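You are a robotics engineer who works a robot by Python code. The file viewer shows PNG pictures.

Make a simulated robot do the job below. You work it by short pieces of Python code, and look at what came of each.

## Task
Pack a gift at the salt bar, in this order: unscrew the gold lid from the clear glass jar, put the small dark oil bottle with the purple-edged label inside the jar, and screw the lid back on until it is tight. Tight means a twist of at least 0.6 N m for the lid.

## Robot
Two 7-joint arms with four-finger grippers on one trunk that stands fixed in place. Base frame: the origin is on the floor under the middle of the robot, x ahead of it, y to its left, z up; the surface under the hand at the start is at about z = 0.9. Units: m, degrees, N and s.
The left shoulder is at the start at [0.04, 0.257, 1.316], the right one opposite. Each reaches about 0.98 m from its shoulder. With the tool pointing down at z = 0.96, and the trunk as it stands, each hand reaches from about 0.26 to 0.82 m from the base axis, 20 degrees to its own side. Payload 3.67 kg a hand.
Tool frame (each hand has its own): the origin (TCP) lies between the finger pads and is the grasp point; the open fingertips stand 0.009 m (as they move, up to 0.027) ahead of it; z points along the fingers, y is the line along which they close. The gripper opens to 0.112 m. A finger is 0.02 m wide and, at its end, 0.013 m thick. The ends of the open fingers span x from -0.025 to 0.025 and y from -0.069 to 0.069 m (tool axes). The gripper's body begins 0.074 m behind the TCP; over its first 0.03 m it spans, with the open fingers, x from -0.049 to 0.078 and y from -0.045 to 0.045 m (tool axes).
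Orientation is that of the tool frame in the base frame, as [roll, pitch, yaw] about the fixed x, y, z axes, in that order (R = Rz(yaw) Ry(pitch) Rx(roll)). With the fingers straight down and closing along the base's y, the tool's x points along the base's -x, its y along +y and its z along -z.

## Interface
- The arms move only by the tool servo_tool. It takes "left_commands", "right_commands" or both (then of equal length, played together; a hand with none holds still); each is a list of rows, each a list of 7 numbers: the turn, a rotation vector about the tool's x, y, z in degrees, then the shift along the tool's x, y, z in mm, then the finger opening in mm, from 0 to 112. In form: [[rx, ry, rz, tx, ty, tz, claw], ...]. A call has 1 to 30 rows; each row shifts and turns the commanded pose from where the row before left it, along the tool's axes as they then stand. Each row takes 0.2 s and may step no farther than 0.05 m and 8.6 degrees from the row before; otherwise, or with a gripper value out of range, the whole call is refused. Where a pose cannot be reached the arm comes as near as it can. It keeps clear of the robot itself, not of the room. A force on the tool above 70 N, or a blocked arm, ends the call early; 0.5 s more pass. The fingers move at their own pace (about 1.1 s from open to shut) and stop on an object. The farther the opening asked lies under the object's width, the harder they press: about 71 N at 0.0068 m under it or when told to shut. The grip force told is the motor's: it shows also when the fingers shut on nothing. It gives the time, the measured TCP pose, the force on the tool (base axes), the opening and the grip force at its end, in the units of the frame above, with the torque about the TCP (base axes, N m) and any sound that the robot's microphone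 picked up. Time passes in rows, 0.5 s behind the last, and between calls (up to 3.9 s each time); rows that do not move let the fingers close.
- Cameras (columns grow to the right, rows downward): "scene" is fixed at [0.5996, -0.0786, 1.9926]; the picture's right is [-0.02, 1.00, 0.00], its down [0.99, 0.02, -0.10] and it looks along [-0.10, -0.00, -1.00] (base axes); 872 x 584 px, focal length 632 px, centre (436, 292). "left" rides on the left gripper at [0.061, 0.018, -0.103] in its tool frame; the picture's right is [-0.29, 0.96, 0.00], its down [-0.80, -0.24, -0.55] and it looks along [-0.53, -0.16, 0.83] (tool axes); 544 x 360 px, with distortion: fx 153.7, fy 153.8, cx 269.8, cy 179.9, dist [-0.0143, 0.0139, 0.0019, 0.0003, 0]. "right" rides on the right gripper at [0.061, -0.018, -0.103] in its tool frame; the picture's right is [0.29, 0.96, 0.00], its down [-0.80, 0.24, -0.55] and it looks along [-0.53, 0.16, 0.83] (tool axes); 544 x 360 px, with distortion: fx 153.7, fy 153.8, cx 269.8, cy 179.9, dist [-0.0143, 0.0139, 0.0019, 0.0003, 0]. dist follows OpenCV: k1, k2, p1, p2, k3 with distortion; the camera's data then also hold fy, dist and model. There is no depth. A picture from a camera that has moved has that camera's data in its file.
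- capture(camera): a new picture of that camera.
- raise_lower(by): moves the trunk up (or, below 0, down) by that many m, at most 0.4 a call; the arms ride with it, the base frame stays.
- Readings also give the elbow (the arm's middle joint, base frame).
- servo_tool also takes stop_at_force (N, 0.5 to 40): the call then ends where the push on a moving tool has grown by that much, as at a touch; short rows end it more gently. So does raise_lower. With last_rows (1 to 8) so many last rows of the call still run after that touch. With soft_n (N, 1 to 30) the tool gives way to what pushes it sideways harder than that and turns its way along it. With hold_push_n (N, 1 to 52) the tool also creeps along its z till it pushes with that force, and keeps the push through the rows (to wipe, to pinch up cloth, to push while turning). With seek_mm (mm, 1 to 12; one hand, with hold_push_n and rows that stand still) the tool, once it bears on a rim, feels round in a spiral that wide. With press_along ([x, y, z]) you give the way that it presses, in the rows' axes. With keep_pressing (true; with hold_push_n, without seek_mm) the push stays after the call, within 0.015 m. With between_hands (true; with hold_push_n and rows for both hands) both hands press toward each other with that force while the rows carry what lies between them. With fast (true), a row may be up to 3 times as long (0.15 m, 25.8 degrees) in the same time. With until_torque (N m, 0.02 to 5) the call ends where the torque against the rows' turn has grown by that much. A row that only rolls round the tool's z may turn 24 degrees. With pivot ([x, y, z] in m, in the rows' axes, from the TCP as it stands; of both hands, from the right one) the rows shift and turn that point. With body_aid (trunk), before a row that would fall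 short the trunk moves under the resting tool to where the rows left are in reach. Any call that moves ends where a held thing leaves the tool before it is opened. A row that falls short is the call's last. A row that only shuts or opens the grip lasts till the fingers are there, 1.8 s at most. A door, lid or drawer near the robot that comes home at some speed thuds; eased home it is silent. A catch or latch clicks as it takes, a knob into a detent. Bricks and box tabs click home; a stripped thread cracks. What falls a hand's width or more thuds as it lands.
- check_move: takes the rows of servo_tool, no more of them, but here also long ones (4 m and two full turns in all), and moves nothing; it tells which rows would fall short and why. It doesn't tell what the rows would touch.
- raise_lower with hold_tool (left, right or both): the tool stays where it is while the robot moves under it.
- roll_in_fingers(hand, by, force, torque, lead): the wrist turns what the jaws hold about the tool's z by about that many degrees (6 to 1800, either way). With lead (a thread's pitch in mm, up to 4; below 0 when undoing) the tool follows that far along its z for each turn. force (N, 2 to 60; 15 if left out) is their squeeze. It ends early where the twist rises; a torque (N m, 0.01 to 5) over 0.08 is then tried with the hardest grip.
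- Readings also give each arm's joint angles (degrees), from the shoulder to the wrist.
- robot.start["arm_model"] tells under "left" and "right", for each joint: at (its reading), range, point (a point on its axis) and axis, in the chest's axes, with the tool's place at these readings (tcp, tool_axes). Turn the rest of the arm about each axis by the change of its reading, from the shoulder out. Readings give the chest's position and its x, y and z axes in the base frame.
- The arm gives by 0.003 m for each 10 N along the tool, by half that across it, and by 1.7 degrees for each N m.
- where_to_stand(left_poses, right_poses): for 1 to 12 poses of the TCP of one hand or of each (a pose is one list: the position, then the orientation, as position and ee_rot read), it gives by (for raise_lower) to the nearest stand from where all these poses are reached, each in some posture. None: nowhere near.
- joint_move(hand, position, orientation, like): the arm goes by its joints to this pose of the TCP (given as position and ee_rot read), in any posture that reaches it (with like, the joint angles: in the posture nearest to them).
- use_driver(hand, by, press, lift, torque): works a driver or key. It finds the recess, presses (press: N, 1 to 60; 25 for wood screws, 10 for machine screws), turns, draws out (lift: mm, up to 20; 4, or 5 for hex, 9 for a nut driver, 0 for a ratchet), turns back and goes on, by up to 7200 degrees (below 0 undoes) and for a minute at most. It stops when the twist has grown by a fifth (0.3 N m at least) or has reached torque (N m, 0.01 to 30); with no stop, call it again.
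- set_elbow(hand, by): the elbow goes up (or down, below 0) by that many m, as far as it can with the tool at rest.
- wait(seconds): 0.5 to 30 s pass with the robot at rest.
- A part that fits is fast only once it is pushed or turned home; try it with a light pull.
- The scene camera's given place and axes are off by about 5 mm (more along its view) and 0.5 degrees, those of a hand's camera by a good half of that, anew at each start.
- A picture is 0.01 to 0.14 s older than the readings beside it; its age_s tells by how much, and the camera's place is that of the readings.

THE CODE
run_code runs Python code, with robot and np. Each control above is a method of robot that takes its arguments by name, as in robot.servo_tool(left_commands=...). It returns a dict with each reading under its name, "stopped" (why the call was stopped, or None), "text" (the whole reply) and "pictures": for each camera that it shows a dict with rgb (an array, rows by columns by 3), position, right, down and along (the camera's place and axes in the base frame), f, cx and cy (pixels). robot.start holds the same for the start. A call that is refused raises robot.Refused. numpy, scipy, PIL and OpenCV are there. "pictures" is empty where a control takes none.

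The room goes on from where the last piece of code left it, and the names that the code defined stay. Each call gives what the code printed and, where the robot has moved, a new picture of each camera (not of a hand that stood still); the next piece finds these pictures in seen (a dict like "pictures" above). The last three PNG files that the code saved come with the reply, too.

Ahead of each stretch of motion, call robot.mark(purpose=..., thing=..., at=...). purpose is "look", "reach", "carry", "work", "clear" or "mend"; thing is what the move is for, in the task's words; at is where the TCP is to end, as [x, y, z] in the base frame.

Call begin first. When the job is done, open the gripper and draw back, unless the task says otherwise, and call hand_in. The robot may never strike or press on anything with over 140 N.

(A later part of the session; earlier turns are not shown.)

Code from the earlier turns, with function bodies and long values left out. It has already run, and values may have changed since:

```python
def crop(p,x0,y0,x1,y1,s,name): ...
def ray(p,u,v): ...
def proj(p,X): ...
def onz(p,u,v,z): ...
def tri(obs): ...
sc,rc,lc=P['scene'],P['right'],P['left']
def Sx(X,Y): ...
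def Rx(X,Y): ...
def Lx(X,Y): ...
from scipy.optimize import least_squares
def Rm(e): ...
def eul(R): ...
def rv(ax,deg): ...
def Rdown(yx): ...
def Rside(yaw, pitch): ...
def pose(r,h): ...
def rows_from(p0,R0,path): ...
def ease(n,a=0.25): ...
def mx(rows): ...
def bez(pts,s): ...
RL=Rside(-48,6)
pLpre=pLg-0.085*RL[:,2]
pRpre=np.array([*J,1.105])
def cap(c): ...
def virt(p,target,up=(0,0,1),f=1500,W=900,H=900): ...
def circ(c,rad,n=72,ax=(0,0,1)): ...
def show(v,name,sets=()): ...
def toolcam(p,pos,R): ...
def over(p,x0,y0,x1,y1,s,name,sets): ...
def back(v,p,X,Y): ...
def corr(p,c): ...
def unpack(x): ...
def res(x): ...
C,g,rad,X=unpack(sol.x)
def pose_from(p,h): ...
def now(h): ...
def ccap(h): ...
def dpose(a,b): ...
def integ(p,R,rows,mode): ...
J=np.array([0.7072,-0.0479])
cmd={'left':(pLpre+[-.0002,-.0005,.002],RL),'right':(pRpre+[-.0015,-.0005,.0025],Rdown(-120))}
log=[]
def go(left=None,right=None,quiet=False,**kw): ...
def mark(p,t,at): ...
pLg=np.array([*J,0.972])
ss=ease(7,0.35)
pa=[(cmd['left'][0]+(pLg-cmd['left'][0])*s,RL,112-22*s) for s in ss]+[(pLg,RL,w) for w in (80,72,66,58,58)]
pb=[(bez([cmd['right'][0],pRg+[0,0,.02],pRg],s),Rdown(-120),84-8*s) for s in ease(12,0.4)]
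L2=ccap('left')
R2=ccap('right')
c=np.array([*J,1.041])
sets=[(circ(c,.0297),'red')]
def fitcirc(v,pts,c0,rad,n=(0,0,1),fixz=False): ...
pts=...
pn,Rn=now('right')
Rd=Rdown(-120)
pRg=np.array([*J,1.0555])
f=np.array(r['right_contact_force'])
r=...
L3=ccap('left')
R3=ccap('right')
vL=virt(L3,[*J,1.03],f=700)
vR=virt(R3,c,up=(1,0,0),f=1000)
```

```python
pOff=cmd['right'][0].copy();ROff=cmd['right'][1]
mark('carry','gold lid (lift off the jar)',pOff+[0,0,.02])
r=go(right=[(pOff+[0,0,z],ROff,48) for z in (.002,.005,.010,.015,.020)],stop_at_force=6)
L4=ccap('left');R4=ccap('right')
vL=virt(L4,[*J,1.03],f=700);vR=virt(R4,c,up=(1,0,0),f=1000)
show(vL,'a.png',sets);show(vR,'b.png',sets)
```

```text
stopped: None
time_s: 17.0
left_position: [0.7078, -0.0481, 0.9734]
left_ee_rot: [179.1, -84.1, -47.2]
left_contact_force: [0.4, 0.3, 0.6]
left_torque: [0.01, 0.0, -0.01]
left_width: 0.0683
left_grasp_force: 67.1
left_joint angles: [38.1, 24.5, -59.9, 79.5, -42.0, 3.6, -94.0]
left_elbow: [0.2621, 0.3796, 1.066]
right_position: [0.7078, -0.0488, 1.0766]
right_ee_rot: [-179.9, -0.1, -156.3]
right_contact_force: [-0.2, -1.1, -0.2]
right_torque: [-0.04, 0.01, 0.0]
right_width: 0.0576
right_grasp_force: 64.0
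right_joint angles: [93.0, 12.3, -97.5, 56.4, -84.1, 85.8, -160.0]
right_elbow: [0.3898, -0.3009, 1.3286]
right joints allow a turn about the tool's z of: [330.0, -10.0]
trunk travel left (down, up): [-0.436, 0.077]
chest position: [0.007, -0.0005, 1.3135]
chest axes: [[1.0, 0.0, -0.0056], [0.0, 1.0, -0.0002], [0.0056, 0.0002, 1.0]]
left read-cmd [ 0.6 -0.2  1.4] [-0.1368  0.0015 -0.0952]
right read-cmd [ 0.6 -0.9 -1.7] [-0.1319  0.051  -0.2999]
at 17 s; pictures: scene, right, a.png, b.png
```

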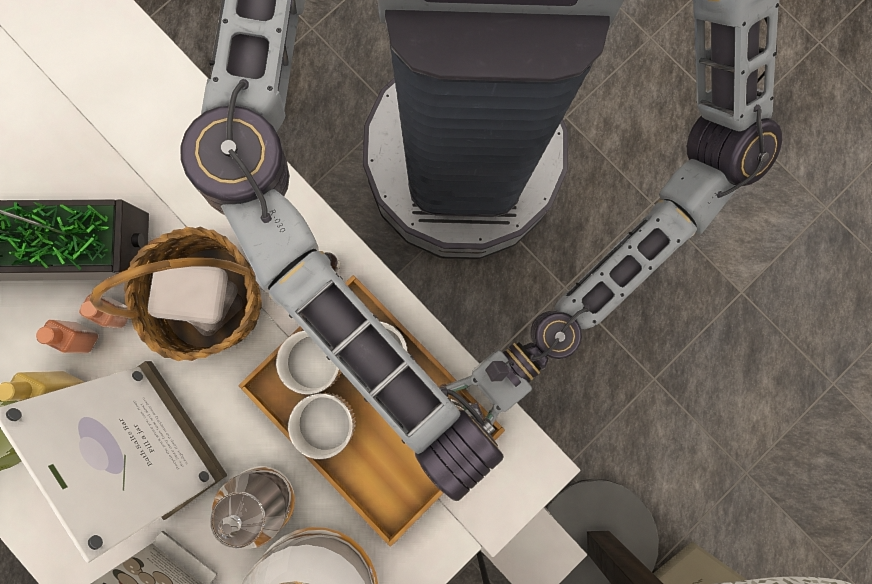

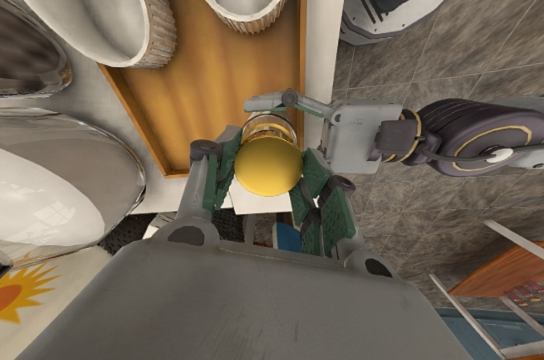

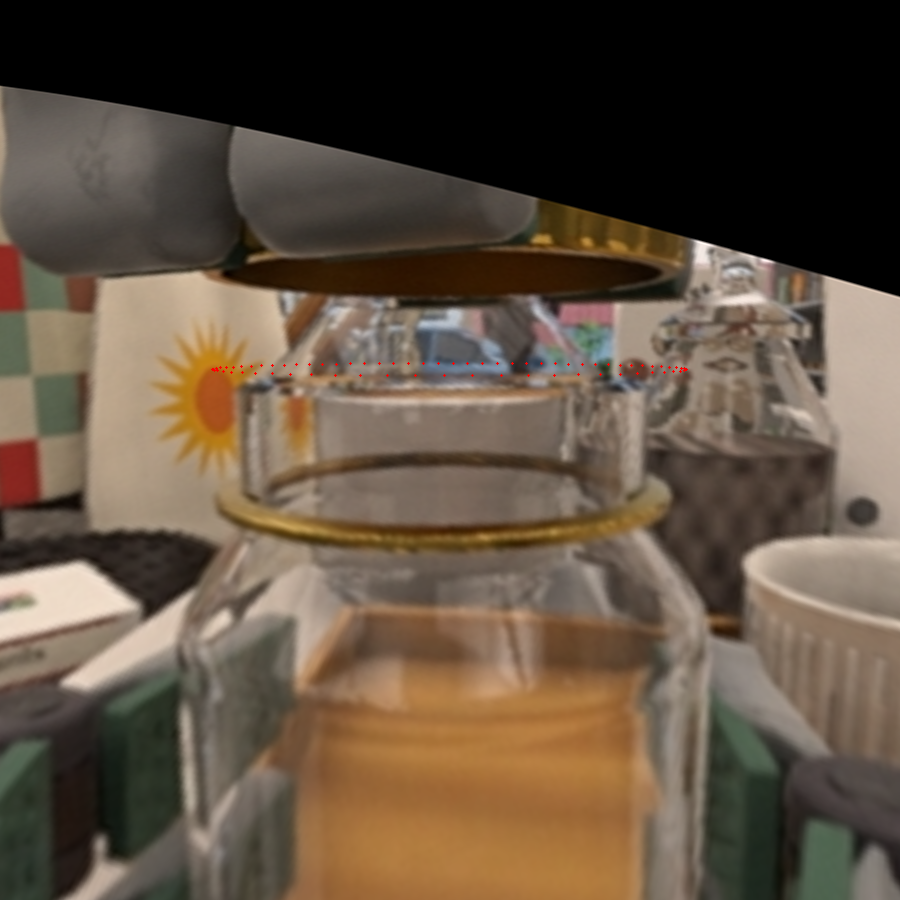

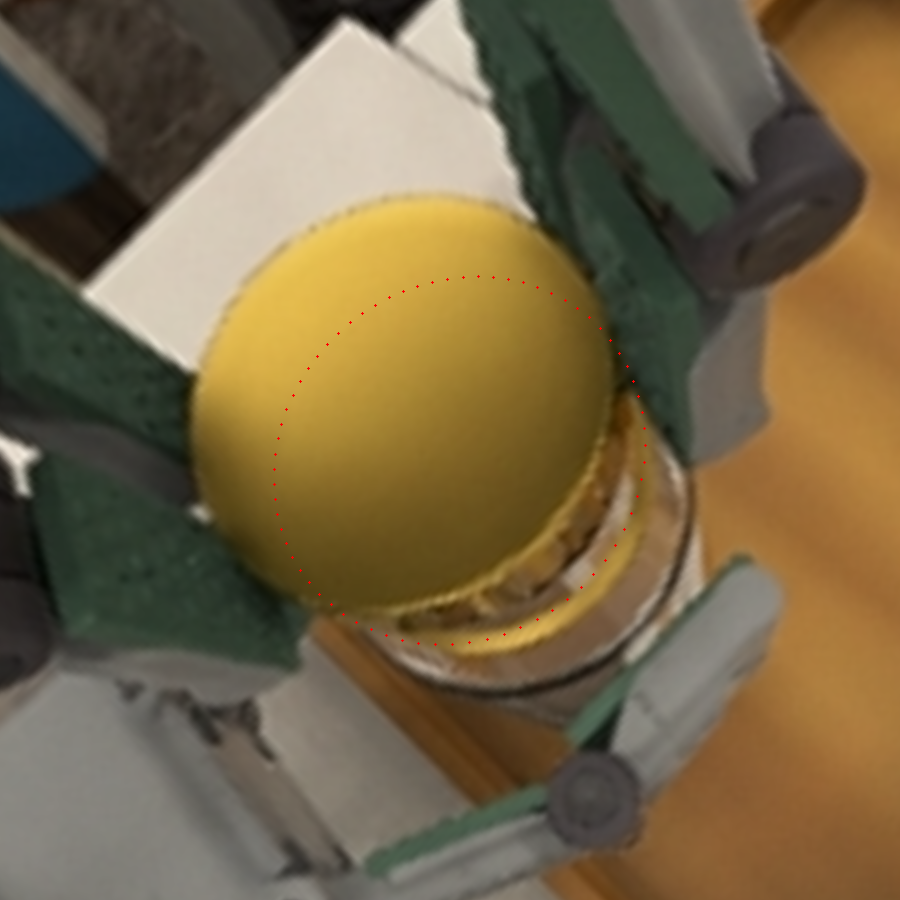

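```python
scc=corr(sc,C['s']);rcc=corr(rc,C['r'])
# basket rim: one circle seen in two cameras
bs=[(193,227),(240,243),(262,295),(240,342),(190,360),(140,335),(124,290),(143,247)]
br=[(470/3,199/3),(560/3,214/3),(640/3,275/3),(677/3,370/3),(660/3,440/3),(600/3,478/3),(382/3,270/3),(405/3,222/3)]
f=lambda x:[np.linalg.norm(onz(p,u,v,x[2])-x[:3])-x[3] for p,B in((scc,bs),(rcc,br)) for u,v in B]
s=least_squares(f,[.51,-.46,1.0,.1]);print('basket',s.x,s.fun.std())
print('handle',tri([(scc,93,300),(rcc,186/3,482/3)]))
print('edge',onz(scc,335,212,.9),onz(scc,160,30,.9),onz(scc,580,470,.9))
print('seam',tri([(scc,*Sx(205,258)[1:]),(rcc,*Rx(278,333)[1:])]))
pLid=np.array([0.352,-0.348,0.925])
S2=corr(cap('scene')[0],C['s'])
rect=np.array([pLid+ROff@[x,y,-.03] for x in np.linspace(-.027,.027,7) for y in(-.056,.056)])
over(scc,100,120,420,380,3,'a.png',[(circ([*pLid[:2],.9],.03),'red'),(rect,'blue'),(circ(s.x[:3],s.x[3]),'cyan')])
over(rcc,110,0,330,180,5,'b.png',[(circ([*pLid[:2],.9],.03),'red'),(rect,'blue'),(circ(s.x[:3],s.x[3]),'cyan')])
p0=cmd['right'][0]
path=[(bez([p0,p0+[-.05,-.04,.04],pLid+[0,0,.2],pLid+[0,0,.015]],t),ROff,48) for t in ease(18)]
rows=rows_from(*cmd['right'],path);print(mx(rows),robot.check_move(right_commands=rows+[[0,0,0,0,0,15,48]])['text'])
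print(np.array([p[0] for p in path]))
```

```text
basket [ 0.5076 -0.4693  0.9867  0.1086] 0.003540168612533015
handle (array([ 0.5353, -0.5226,  1.1851]), [array([-3.82, -2.37]), array([6.89, 1.84])])
edge [ 0.3519 -0.2569  0.9   ] [ 0.0222 -0.5876  0.9   ] [0.7887 0.1759 0.9   ]
seam (array([ 0.5724, -0.3282,  0.9057]), [array([0.04, 0.04]), array([-0.03, -0.  ])])
(18, np.float64(0.0), np.float64(44.5)) every row is in reach
[[ 0.7053 -0.0494  1.0797]
 [ 0.6988 -0.0547  1.0836]
 [ 0.6858 -0.0654  1.0889]
 [ 0.6655 -0.0824  1.0944]
 [ 0.6394 -0.1042  1.0986]
 [ 0.6099 -0.1291  1.101 ]
 [ 0.578  -0.1561  1.1011]
 [ 0.5446 -0.1844  1.0987]
 [ 0.5108 -0.213   1.0935]
 [ 0.4778 -0.241   1.0852]
 [ 0.4465 -0.2676  1.0736]
 [ 0.418  -0.2918  1.0582]
 [ 0.3933 -0.3129  1.0388]
 [ 0.3734 -0.3297  1.0152]
 [ 0.3602 -0.341   0.9888]
 [ 0.3539 -0.3464  0.9641]
 [ 0.3521 -0.3479  0.9465]
 [ 0.352  -0.348   0.94  ]]
at 17 s; pictures: scene, a.png, b.png
```

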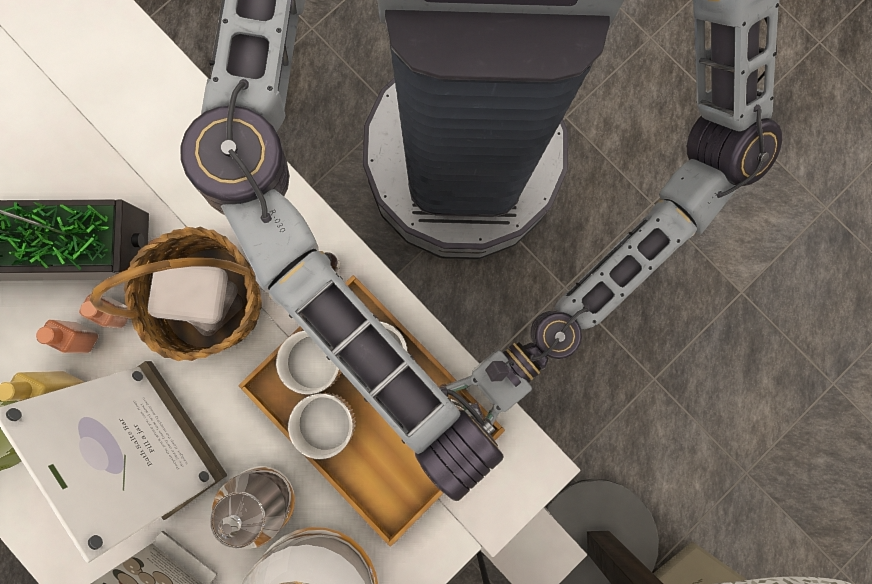

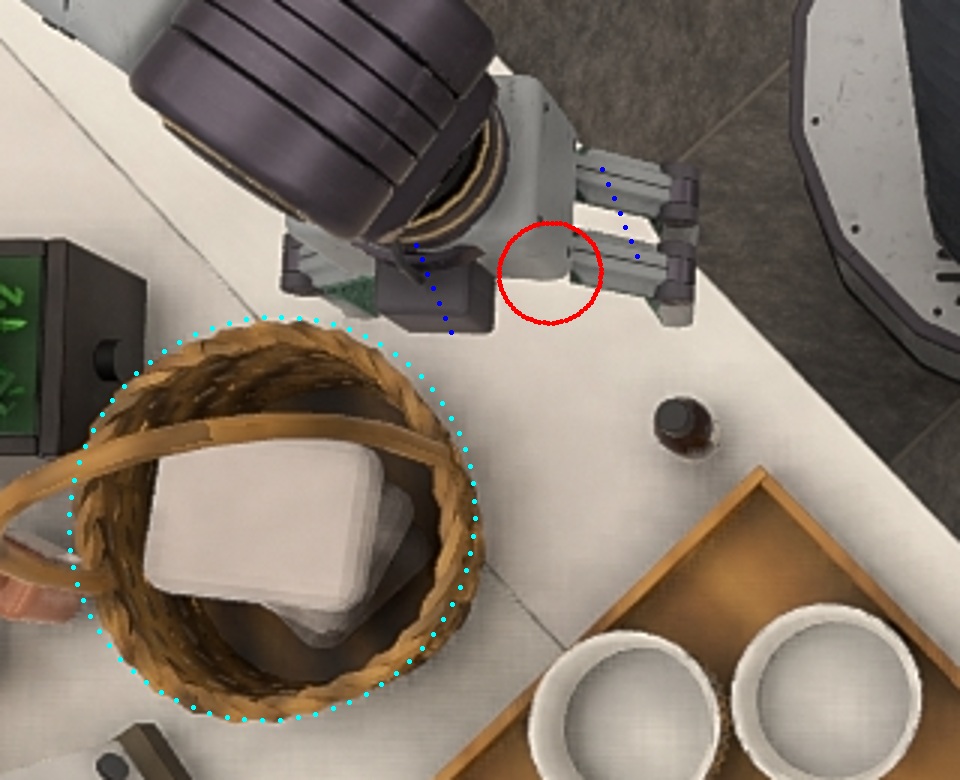

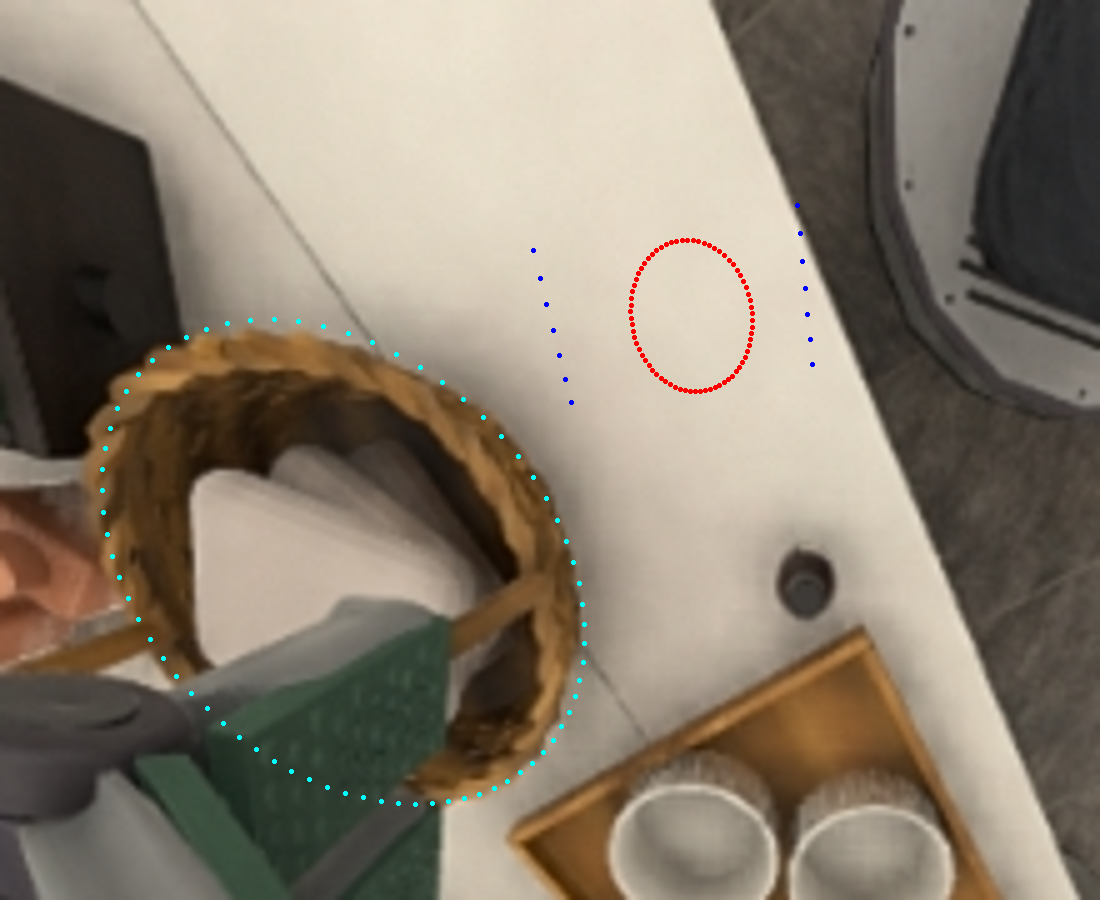

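```python
pLid=np.array([0.352,-0.348,0.927])
path=[(bez([p0,p0+[-.05,-.04,.04],pLid+[0,0,.2],pLid+[0,0,.014]],t),ROff,48) for t in ease(18)]
mark('carry','gold lid (set on the counter)',pLid)
r=go(right=path)
R5=ccap('right');print(dpose(now('right'),cmd['right']))
vR=virt(R5,[.352,-.348,.91],up=(1,0,0),f=500)
show(vR,'a.png',[(circ([*pLid[:2],.9],.03),'red')])
```

```text
stopped: None
time_s: 21.6
left_position: [0.7065, -0.0515, 0.973]
left_ee_rot: [179.3, -84.2, -47.7]
left_contact_force: [0.7, 0.7, -0.1]
left_torque: [0.03, 0.0, -0.01]
left_width: 0.0683
left_grasp_force: 67.0
left_joint angles: [38.1, 24.2, -59.7, 79.0, -42.0, 4.0, -94.0]
left_elbow: [0.2586, 0.3761, 1.0644]
right_position: [0.3529, -0.3478, 0.9419]
right_ee_rot: [-179.9, -0.1, -156.4]
right_contact_force: [0.0, 0.2, -0.5]
right_torque: [0.04, 0.02, 0.01]
right_width: 0.0576
right_grasp_force: 64.0
right_joint angles: [85.4, 88.8, -111.2, 134.2, -109.0, 71.9, -155.0]
right_elbow: [0.0753, -0.6042, 1.2982]
right joints allow a turn about the tool's z of: [320.0, -10.0]
trunk travel left (down, up): [-0.436, 0.077]
chest position: [0.0056, -0.0013, 1.3145]
chest axes: [[1.0, 0.0, -0.0039], [0.0, 1.0, 0.0014], [0.0039, -0.0014, 1.0]]
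left read-cmd [-0.7 -3.6  1. ] [-0.1966 -0.0809 -0.3963]
right read-cmd [0.9 0.2 0.9] [-0.1319  0.0511 -0.3999]
(array([-1.2226,  0.26  ,  0.6487]), array([ 0.0301,  0.1354, -0.1373]))
at 22 s; pictures: scene, right, a.png
```

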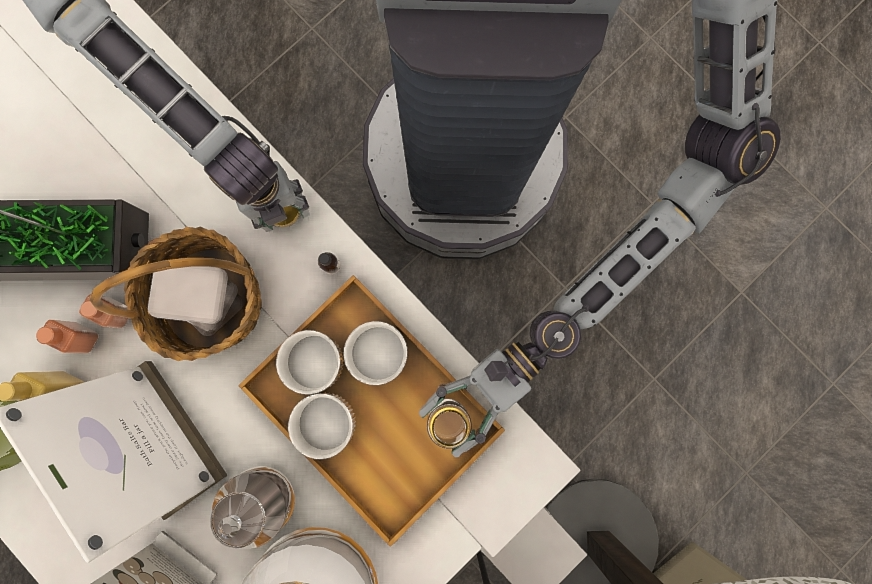

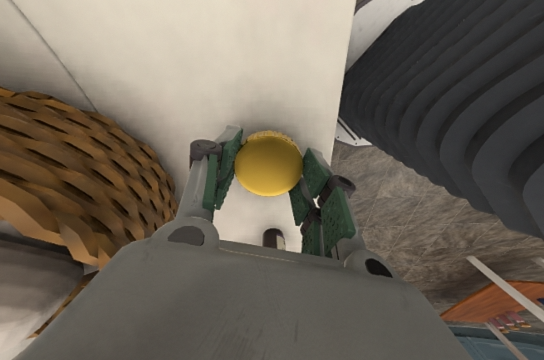

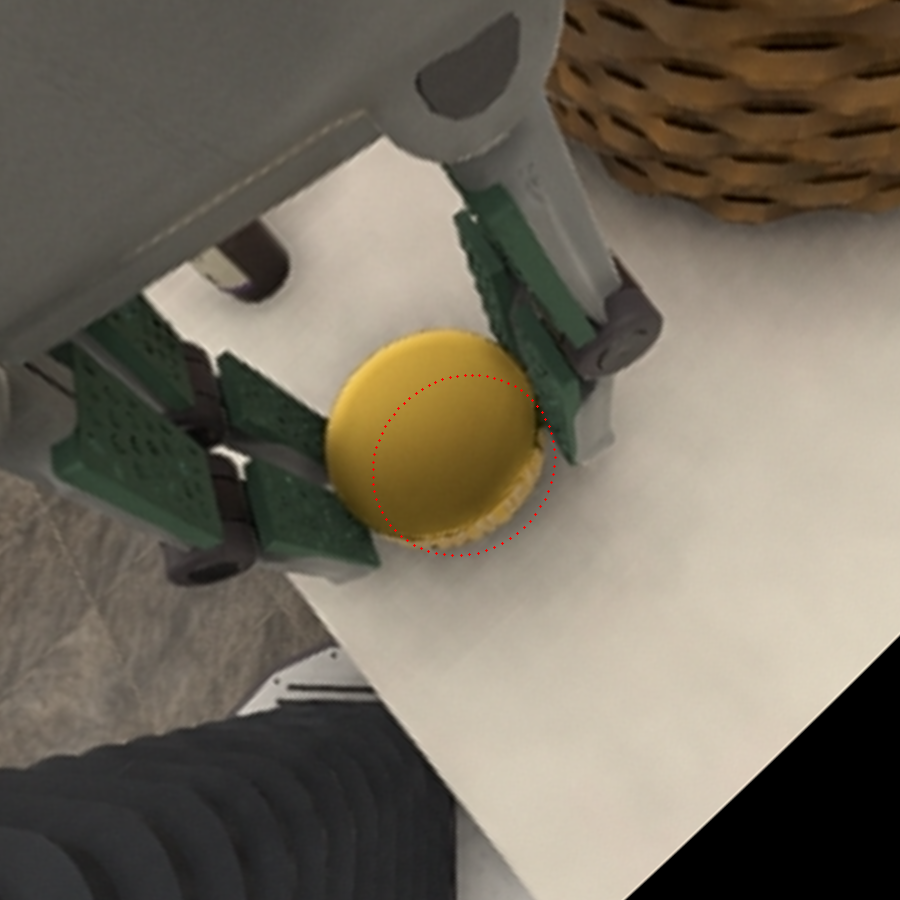

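```python
p0=cmd['right'][0]
r=go(right=[(p0-[0,0,z],ROff,48) for z in (.004,.007,.009,.011,.013,.015,.017,.019,.021)],stop_at_force=3)
pn,Rn=now('right');print(pn,eul(Rn))
R6=ccap('right');S3=ccap('scene')
crop(S3,400,370,510,480,9,'a.png');crop(R6,245,210,305,260,14,'b.png')
```

```text
stopped: stopped in row 8 (right hand): the force on the tool changed by as much as was asked; the commanded pose now lies on the row's line, as far along as the tool got
time_s: 23.6
left_position: [0.7067, -0.0515, 0.973]
left_ee_rot: [179.2, -83.9, -47.5]
left_contact_force: [-0.5, -0.3, -0.4]
left_torque: [0.0, -0.02, -0.02]
left_width: 0.0683
left_grasp_force: 67.1
left_joint angles: [38.1, 24.2, -59.7, 79.0, -42.0, 4.0, -94.0]
left_elbow: [0.2586, 0.3761, 1.0644]
right_position: [0.3531, -0.3463, 0.9253]
right_ee_rot: [-179.9, -0.1, -156.3]
right_contact_force: [0.4, -0.7, 0.3]
right_torque: [-0.03, -0.03, 0.0]
right_width: 0.0576
right_grasp_force: 64.0
right_joint angles: [83.6, 87.6, -112.0, 133.2, -110.8, 70.0, -154.2]
right_elbow: [0.0841, -0.6063, 1.2975]
right joints allow a turn about the tool's z of: [320.0, -10.0]
trunk travel left (down, up): [-0.435, 0.078]
chest position: [0.0057, -0.0013, 1.3145]
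chest axes: [[1.0, 0.0, -0.004], [0.0, 1.0, 0.0014], [0.004, -0.0014, 1.0]]
stopped in row 8 (right hand): the force on the tool changed by as much as was asked; the commanded pose now lies on the row's line, as far along as the tool got
left read-cmd [-0.5 -3.6  1. ] [ 0.0173  0.1296 -0.2955]
right read-cmd [1.1 1.7 5.3] [-0.1319  0.051  -0.2999]
[ 0.3503 -0.3461  0.9253] [-179.8917   -0.0193 -156.2387]
at 24 s; pictures: scene, right, a.png, b.png
```

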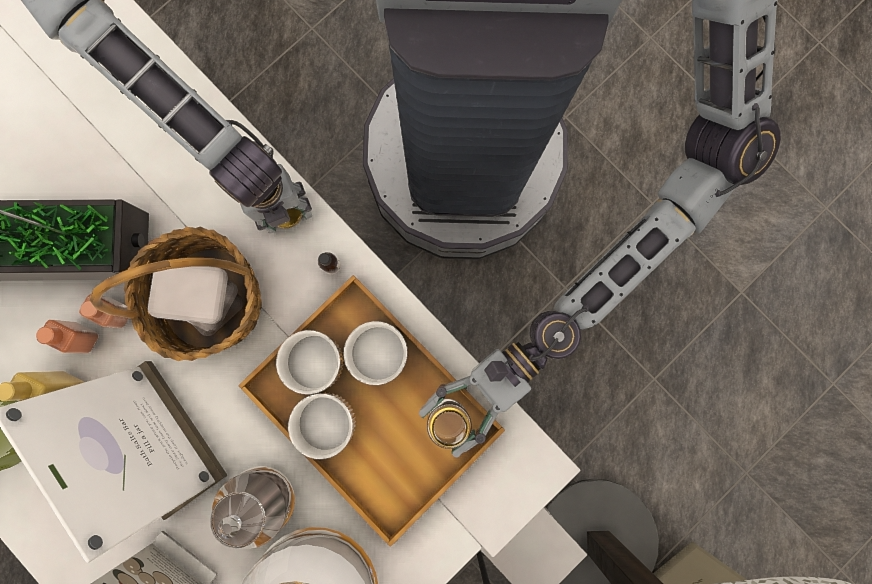

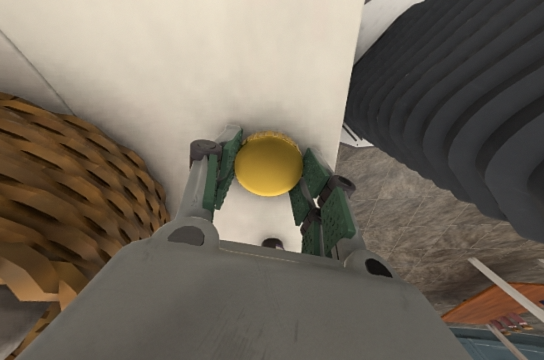

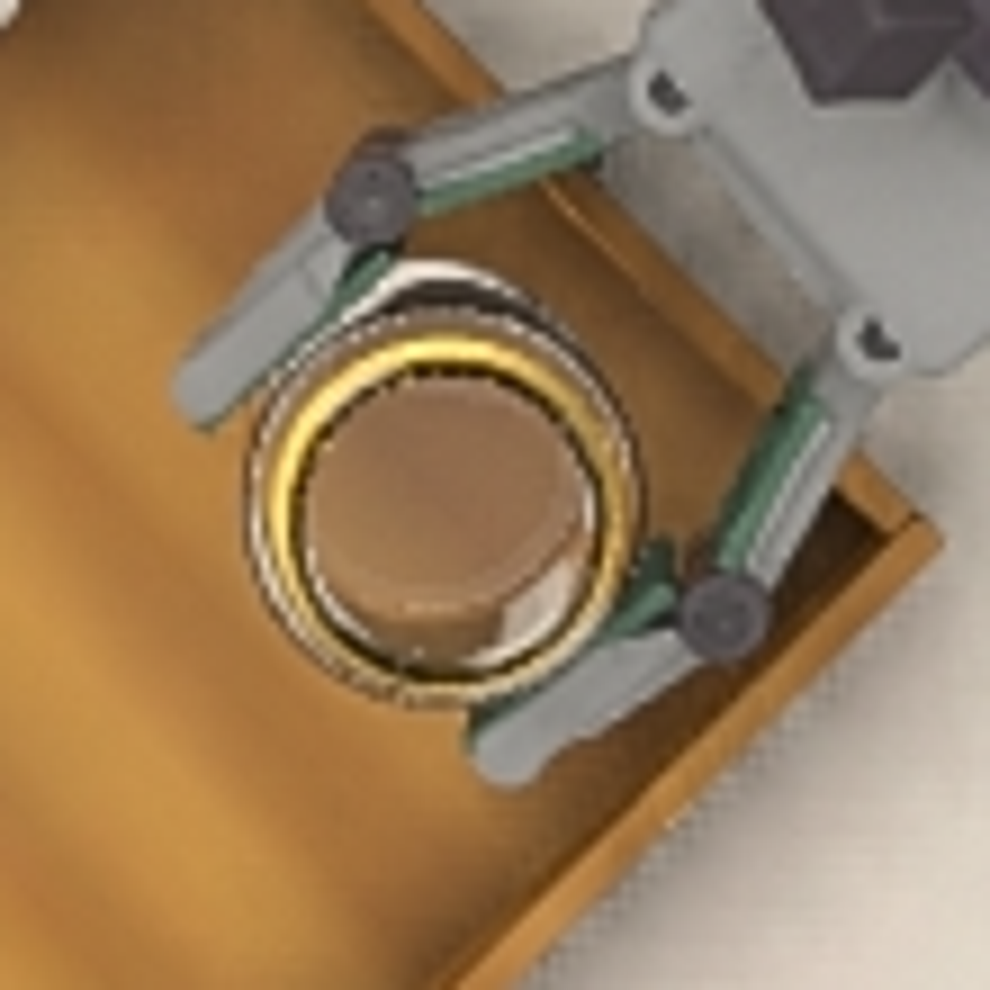

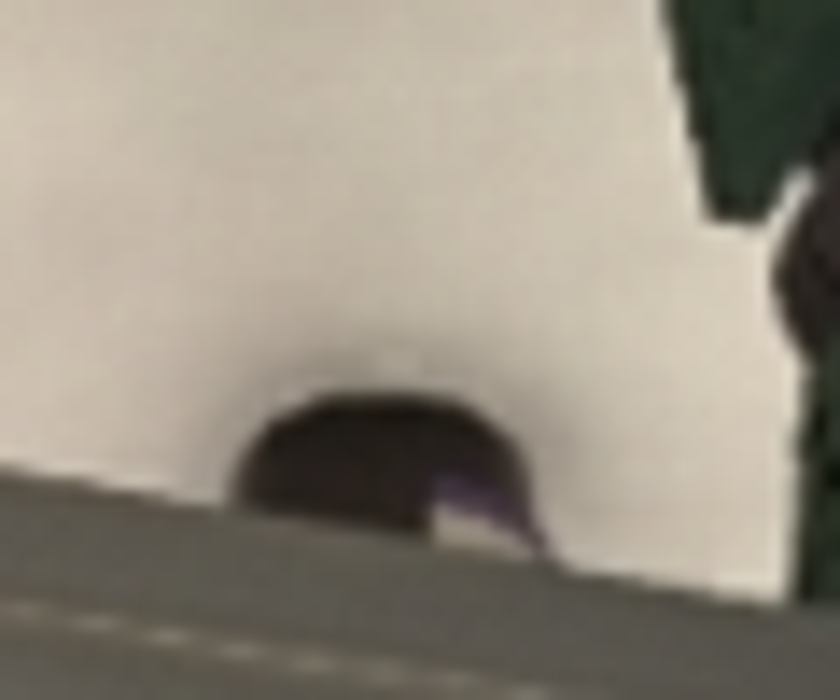

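```python
pLid=np.array([0.352,-0.3472,0.925]);cmd['right']=(pLid.copy(),ROff)
B=np.array([0.4459,-0.2604,0.969])
pBpre=np.array([*B[:2],1.012]);YB=195
mark('clear','gold lid',pLid)
r=go(right=[(pLid,ROff,64),(pLid,ROff,72),(pLid+[0,0,.002],ROff,72)],quiet=True);print(r['right_width'],r['right_contact_force'])
R7=ccap('right');lidpose7=now('right')
p0=cmd['right'][0]
path=[(bez([p0,p0+[0,0,.12],pBpre+[0,0,.04],pBpre],t),Rdown(204+(YB-204)*t),72-26*np.clip((t-.2)/.6,0,1)) for t in ease(12,.3)]
print(mx(rows_from(*cmd['right'],path)))
mark('reach','small dark oil bottle',[*B[:2],.985])
r=go(right=path)
R8=ccap('right');print(dpose(now('right'),cmd['right']))
vR=virt(R8,B-[0,0,.03],up=(0,0,1),f=1600)
sb=[(circ(B,.0095),'red'),(circ([*B[:2],.9],.0155),'cyan')]
show(vR,'a.png',sb)
v5=virt(R5,B-[0,0,.05],f=1600);show(v5,'b.png',sb)
L8=ccap('left');print(proj(L8,B))
```

```text
0.0721 [-0.2, 0.5, 0.4]
(12, np.float64(1.0), np.float64(26.9))
stopped: None
time_s: 27.8
left_position: [0.7066, -0.0514, 0.973]
left_ee_rot: [179.7, -84.1, -47.7]
left_contact_force: [-0.3, 1.3, 0.0]
left_torque: [-0.01, -0.03, -0.02]
left_width: 0.0683
left_grasp_force: 67.5
left_joint angles: [38.0, 24.2, -59.6, 79.0, -42.1, 4.0, -94.1]
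left_elbow: [0.2553, 0.3751, 1.0628]
right_position: [0.4469, -0.2602, 1.013]
right_ee_rot: [-180.0, 0.0, -164.9]
right_contact_force: [-0.8, 0.3, 0.9]
right_torque: [-0.02, 0.0, 0.03]
right_width: 0.0463
right_grasp_force: 0.1
right_joint angles: [90.1, 68.0, -102.0, 124.4, -96.9, 80.2, -137.9]
right_elbow: [0.2031, -0.5714, 1.3091]
right joints allow a turn about the tool's z of: [310.0, -30.0]
trunk travel left (down, up): [-0.435, 0.078]
chest position: [0.0052, -0.0022, 1.3146]
chest axes: [[1.0, 0.0, -0.0045], [0.0, 1.0, 0.0011], [0.0045, -0.0011, 1.0]]
left read-cmd [-0.6 -3.5  1. ] [-0.095  -0.0441  0.0016]
right read-cmd [1.  0.2 1. ] [-0.  -0.   0.1]
(array([0.6834, 0.4624, 1.3084]), array([-0.0557,  0.1048,  0.0079]))
[[20336.2212 -4122.1789]]
at 28 s; pictures: scene, right, a.png, b.png
```

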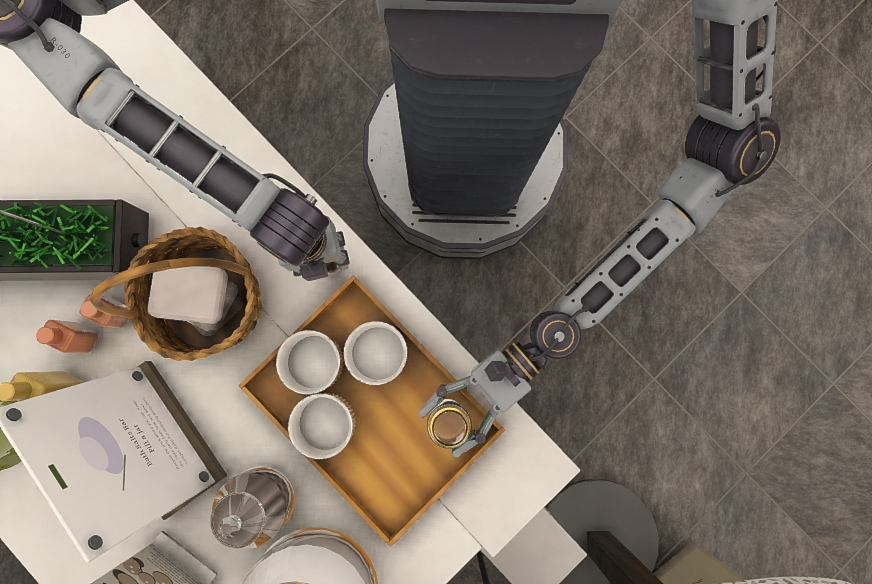

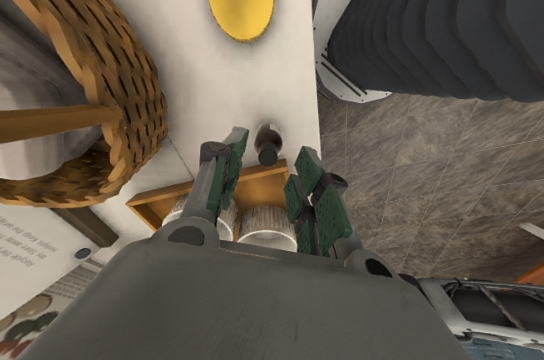

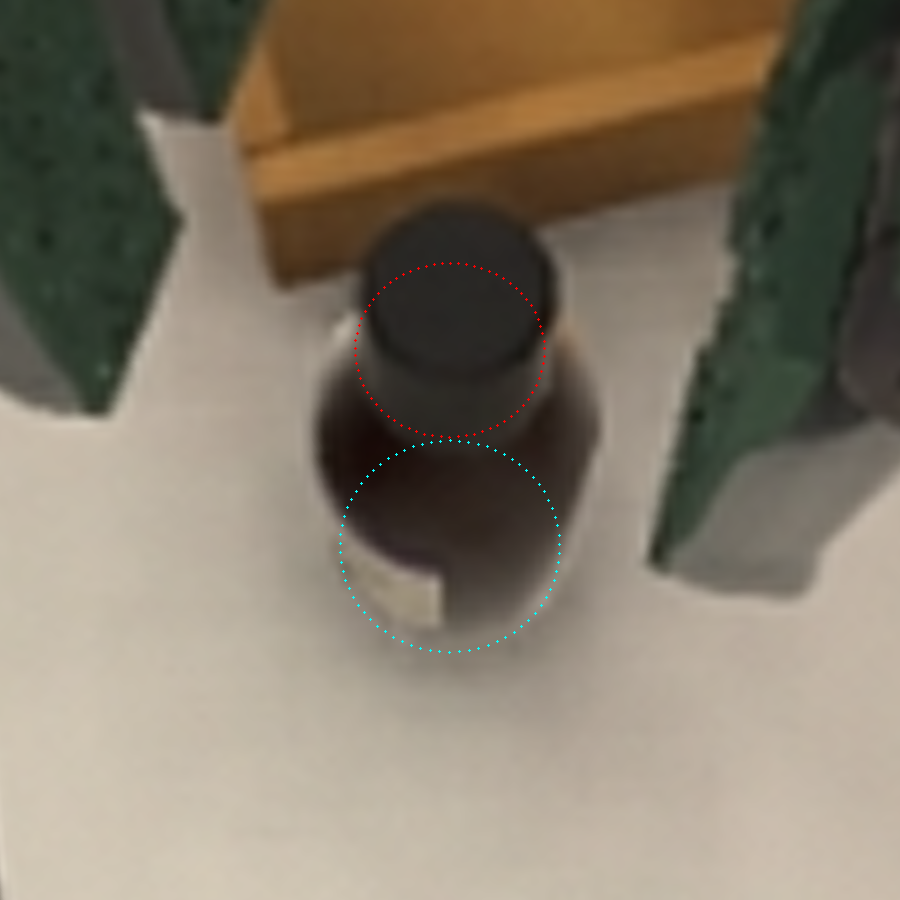

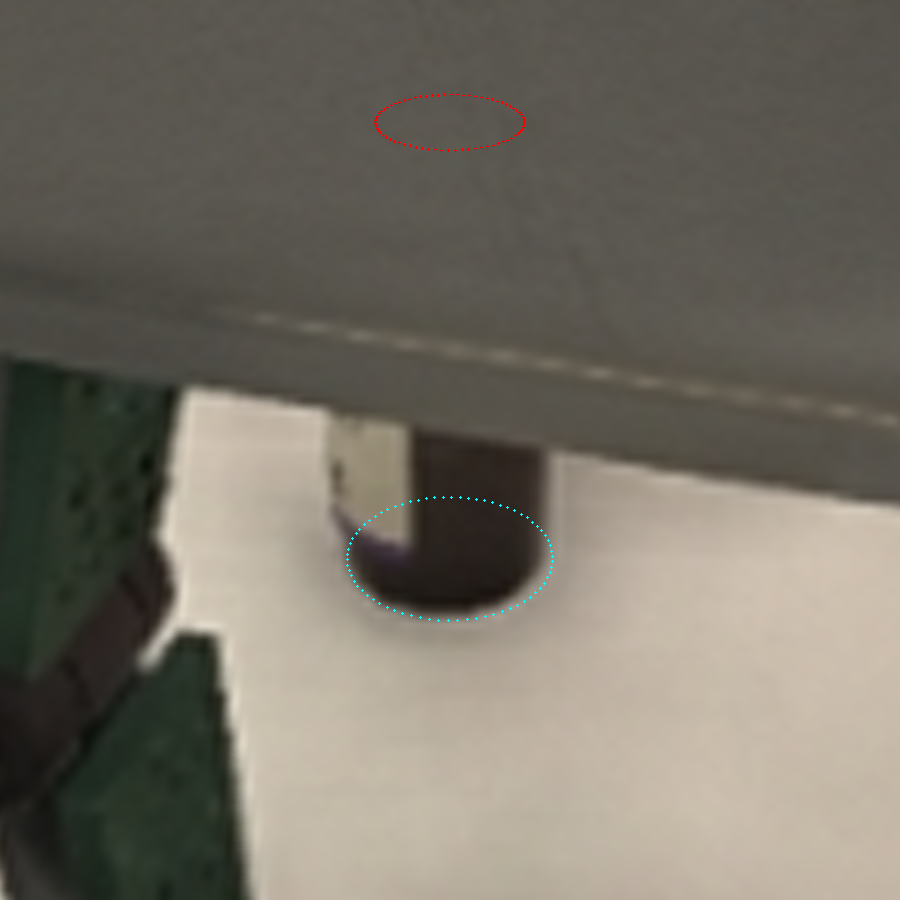

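```python
u8=back(vR,R8,458,287)
print(tri([(R8,*u8),(scc,324.5,258.5),(rcc,*Rx(497,132)[1:])]))
print(tri([(R8,*u8),(scc,324.5,258.5)]))
print(tri([(R8,*u8),(rcc,*Rx(497,132)[1:])]))
print(onz(v5,440,550,.9),onz(vR,455,535,.9), onz(scc,290+40.7,225+39,.9))
B=tri([(R8,*u8),(scc,324.5,258.5),(rcc,*Rx(497,132)[1:])])[0]
sb=[(circ(B,.0092),'red'),(circ(B-[0,0,.016],.0092),'yellow'),(circ([*B[:2],.948],.0165),'lime'),(circ([*B[:2],.902],.0165),'cyan')]
v=dict(vR);v['rgb']=(255*(vR['rgb']/255)**.5).astype(np.uint8)
show(v,'a.png',sb);show(v5,'b.png',sb);over(scc,305,240,350,285,18,'c.png',sb)
```

```text
(array([ 0.4468, -0.2601,  0.9773]), [array([ 0.54, -1.78]), array([-1.09,  0.03]), array([0.62, 0.93])])
(array([ 0.4476, -0.259 ,  0.9785]), [array([ 1.07, -0.11]), array([-0.55,  0.43])])
(array([ 0.4419, -0.2635,  0.9937]), [array([ 0.08, -0.  ]), array([-0.03,  0.01])])
[ 0.4459 -0.2583  0.9   ] [ 0.4474 -0.2603  0.9   ] [ 0.4448 -0.261   0.9   ]
at 28 s; pictures: a.png, b.png, c.png
```

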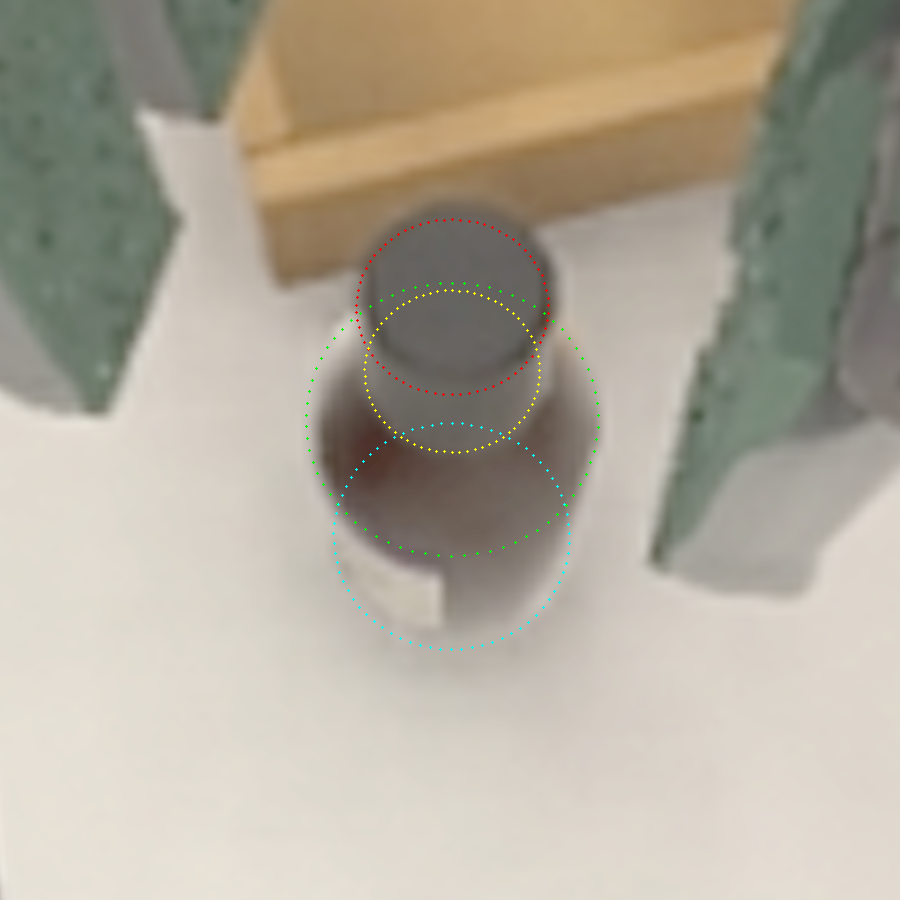

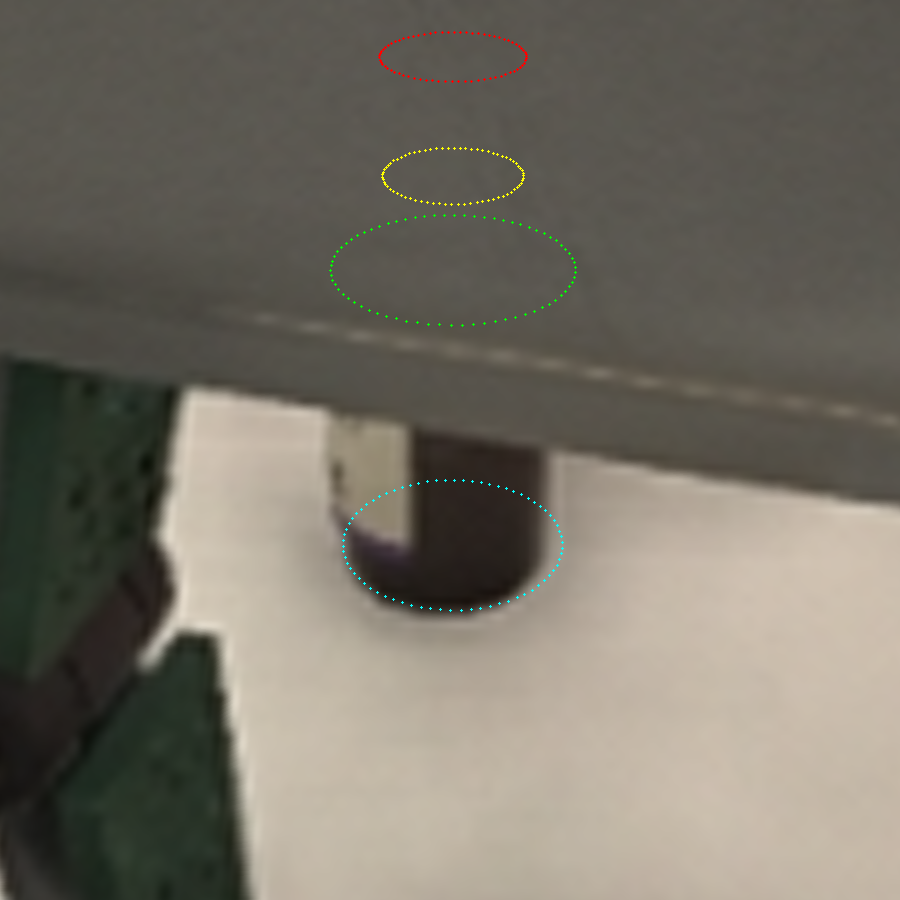

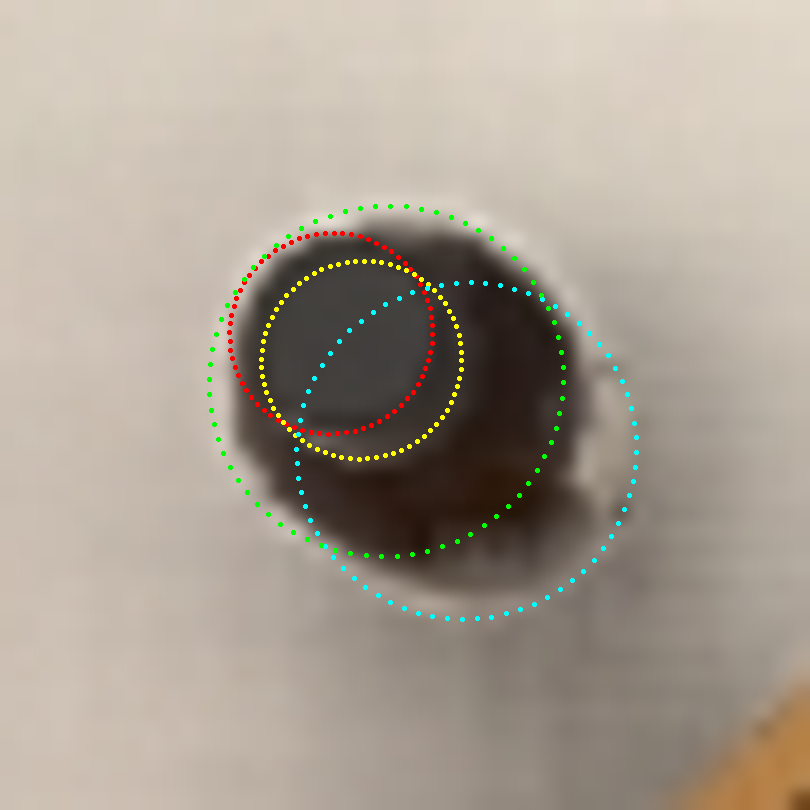

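```python
pB=np.array([0.4464,-0.2604,0.9938]);RB=Rdown(YB);p0=cmd['right'][0]
path=[(p0+(pB-p0)*t,RB,w) for t,w in zip((.3,.7,1,1,1,1,1,1),(42,37,32,26,19,12.3,12.3,12.3))]
mark('reach','small dark oil bottle',pB)
r=go(right=path)
R9=ccap('right');pn,Rn=now('right');print(dpose((pn,Rn),cmd['right']))
B=np.array([.447,-.260,.980])
sb=[(circ(B,.0092),'red'),(circ([*B[:2],.902],.0155),'cyan')]
vR=virt(R9,B-[0,0,.03],f=1400);vR['rgb']=(255*(vR['rgb']/255)**.6).astype(np.uint8);show(vR,'a.png',sb)
```

```text
stopped: None
time_s: 30.3
left_position: [0.7066, -0.0514, 0.973]
left_ee_rot: [179.2, -84.1, -47.5]
left_contact_force: [-0.4, 0.4, -0.1]
left_mean force: [-0.01, 0.01, 0.01]
left_torque: [0.03, 0.03, -0.01]
left_width: 0.0683
left_grasp_force: 67.0
left_joint angles: [38.0, 24.2, -59.6, 79.0, -42.1, 4.0, -94.1]
left_elbow: [0.2553, 0.3751, 1.0628]
right_position: [0.4461, -0.2602, 0.9939]
right_ee_rot: [179.9, 0.2, -165.1]
right_contact_force: [1.0, 0.5, -0.1]
right_mean force: [0.14, -0.12, -0.11]
right_torque: [0.01, 0.01, -0.02]
right_width: 0.0301
right_grasp_force: 65.9
right_joint angles: [88.3, 67.8, -102.9, 123.8, -99.0, 78.2, -137.8]
right_elbow: [0.2023, -0.572, 1.3033]
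right joints allow a turn about the tool's z of: [310.0, -30.0]
trunk travel left (down, up): [-0.435, 0.078]
chest position: [0.0052, -0.0022, 1.3146]
chest axes: [[1.0, 0.0, -0.0045], [0.0, 1.0, 0.0011], [0.0045, -0.0011, 1.0]]
left read-cmd [-0.6 -3.5  1. ] [-0.1298 -0.0059 -0.2957]
right read-cmd [-0.3  0.2  0.1] [ 0.1482 -0.1674 -0.0998]
(array([-1.0704,  1.3102, -0.3116]), array([ 0.1432, -0.1752,  0.104 ]))
at 30 s; pictures: scene, right, a.png
```

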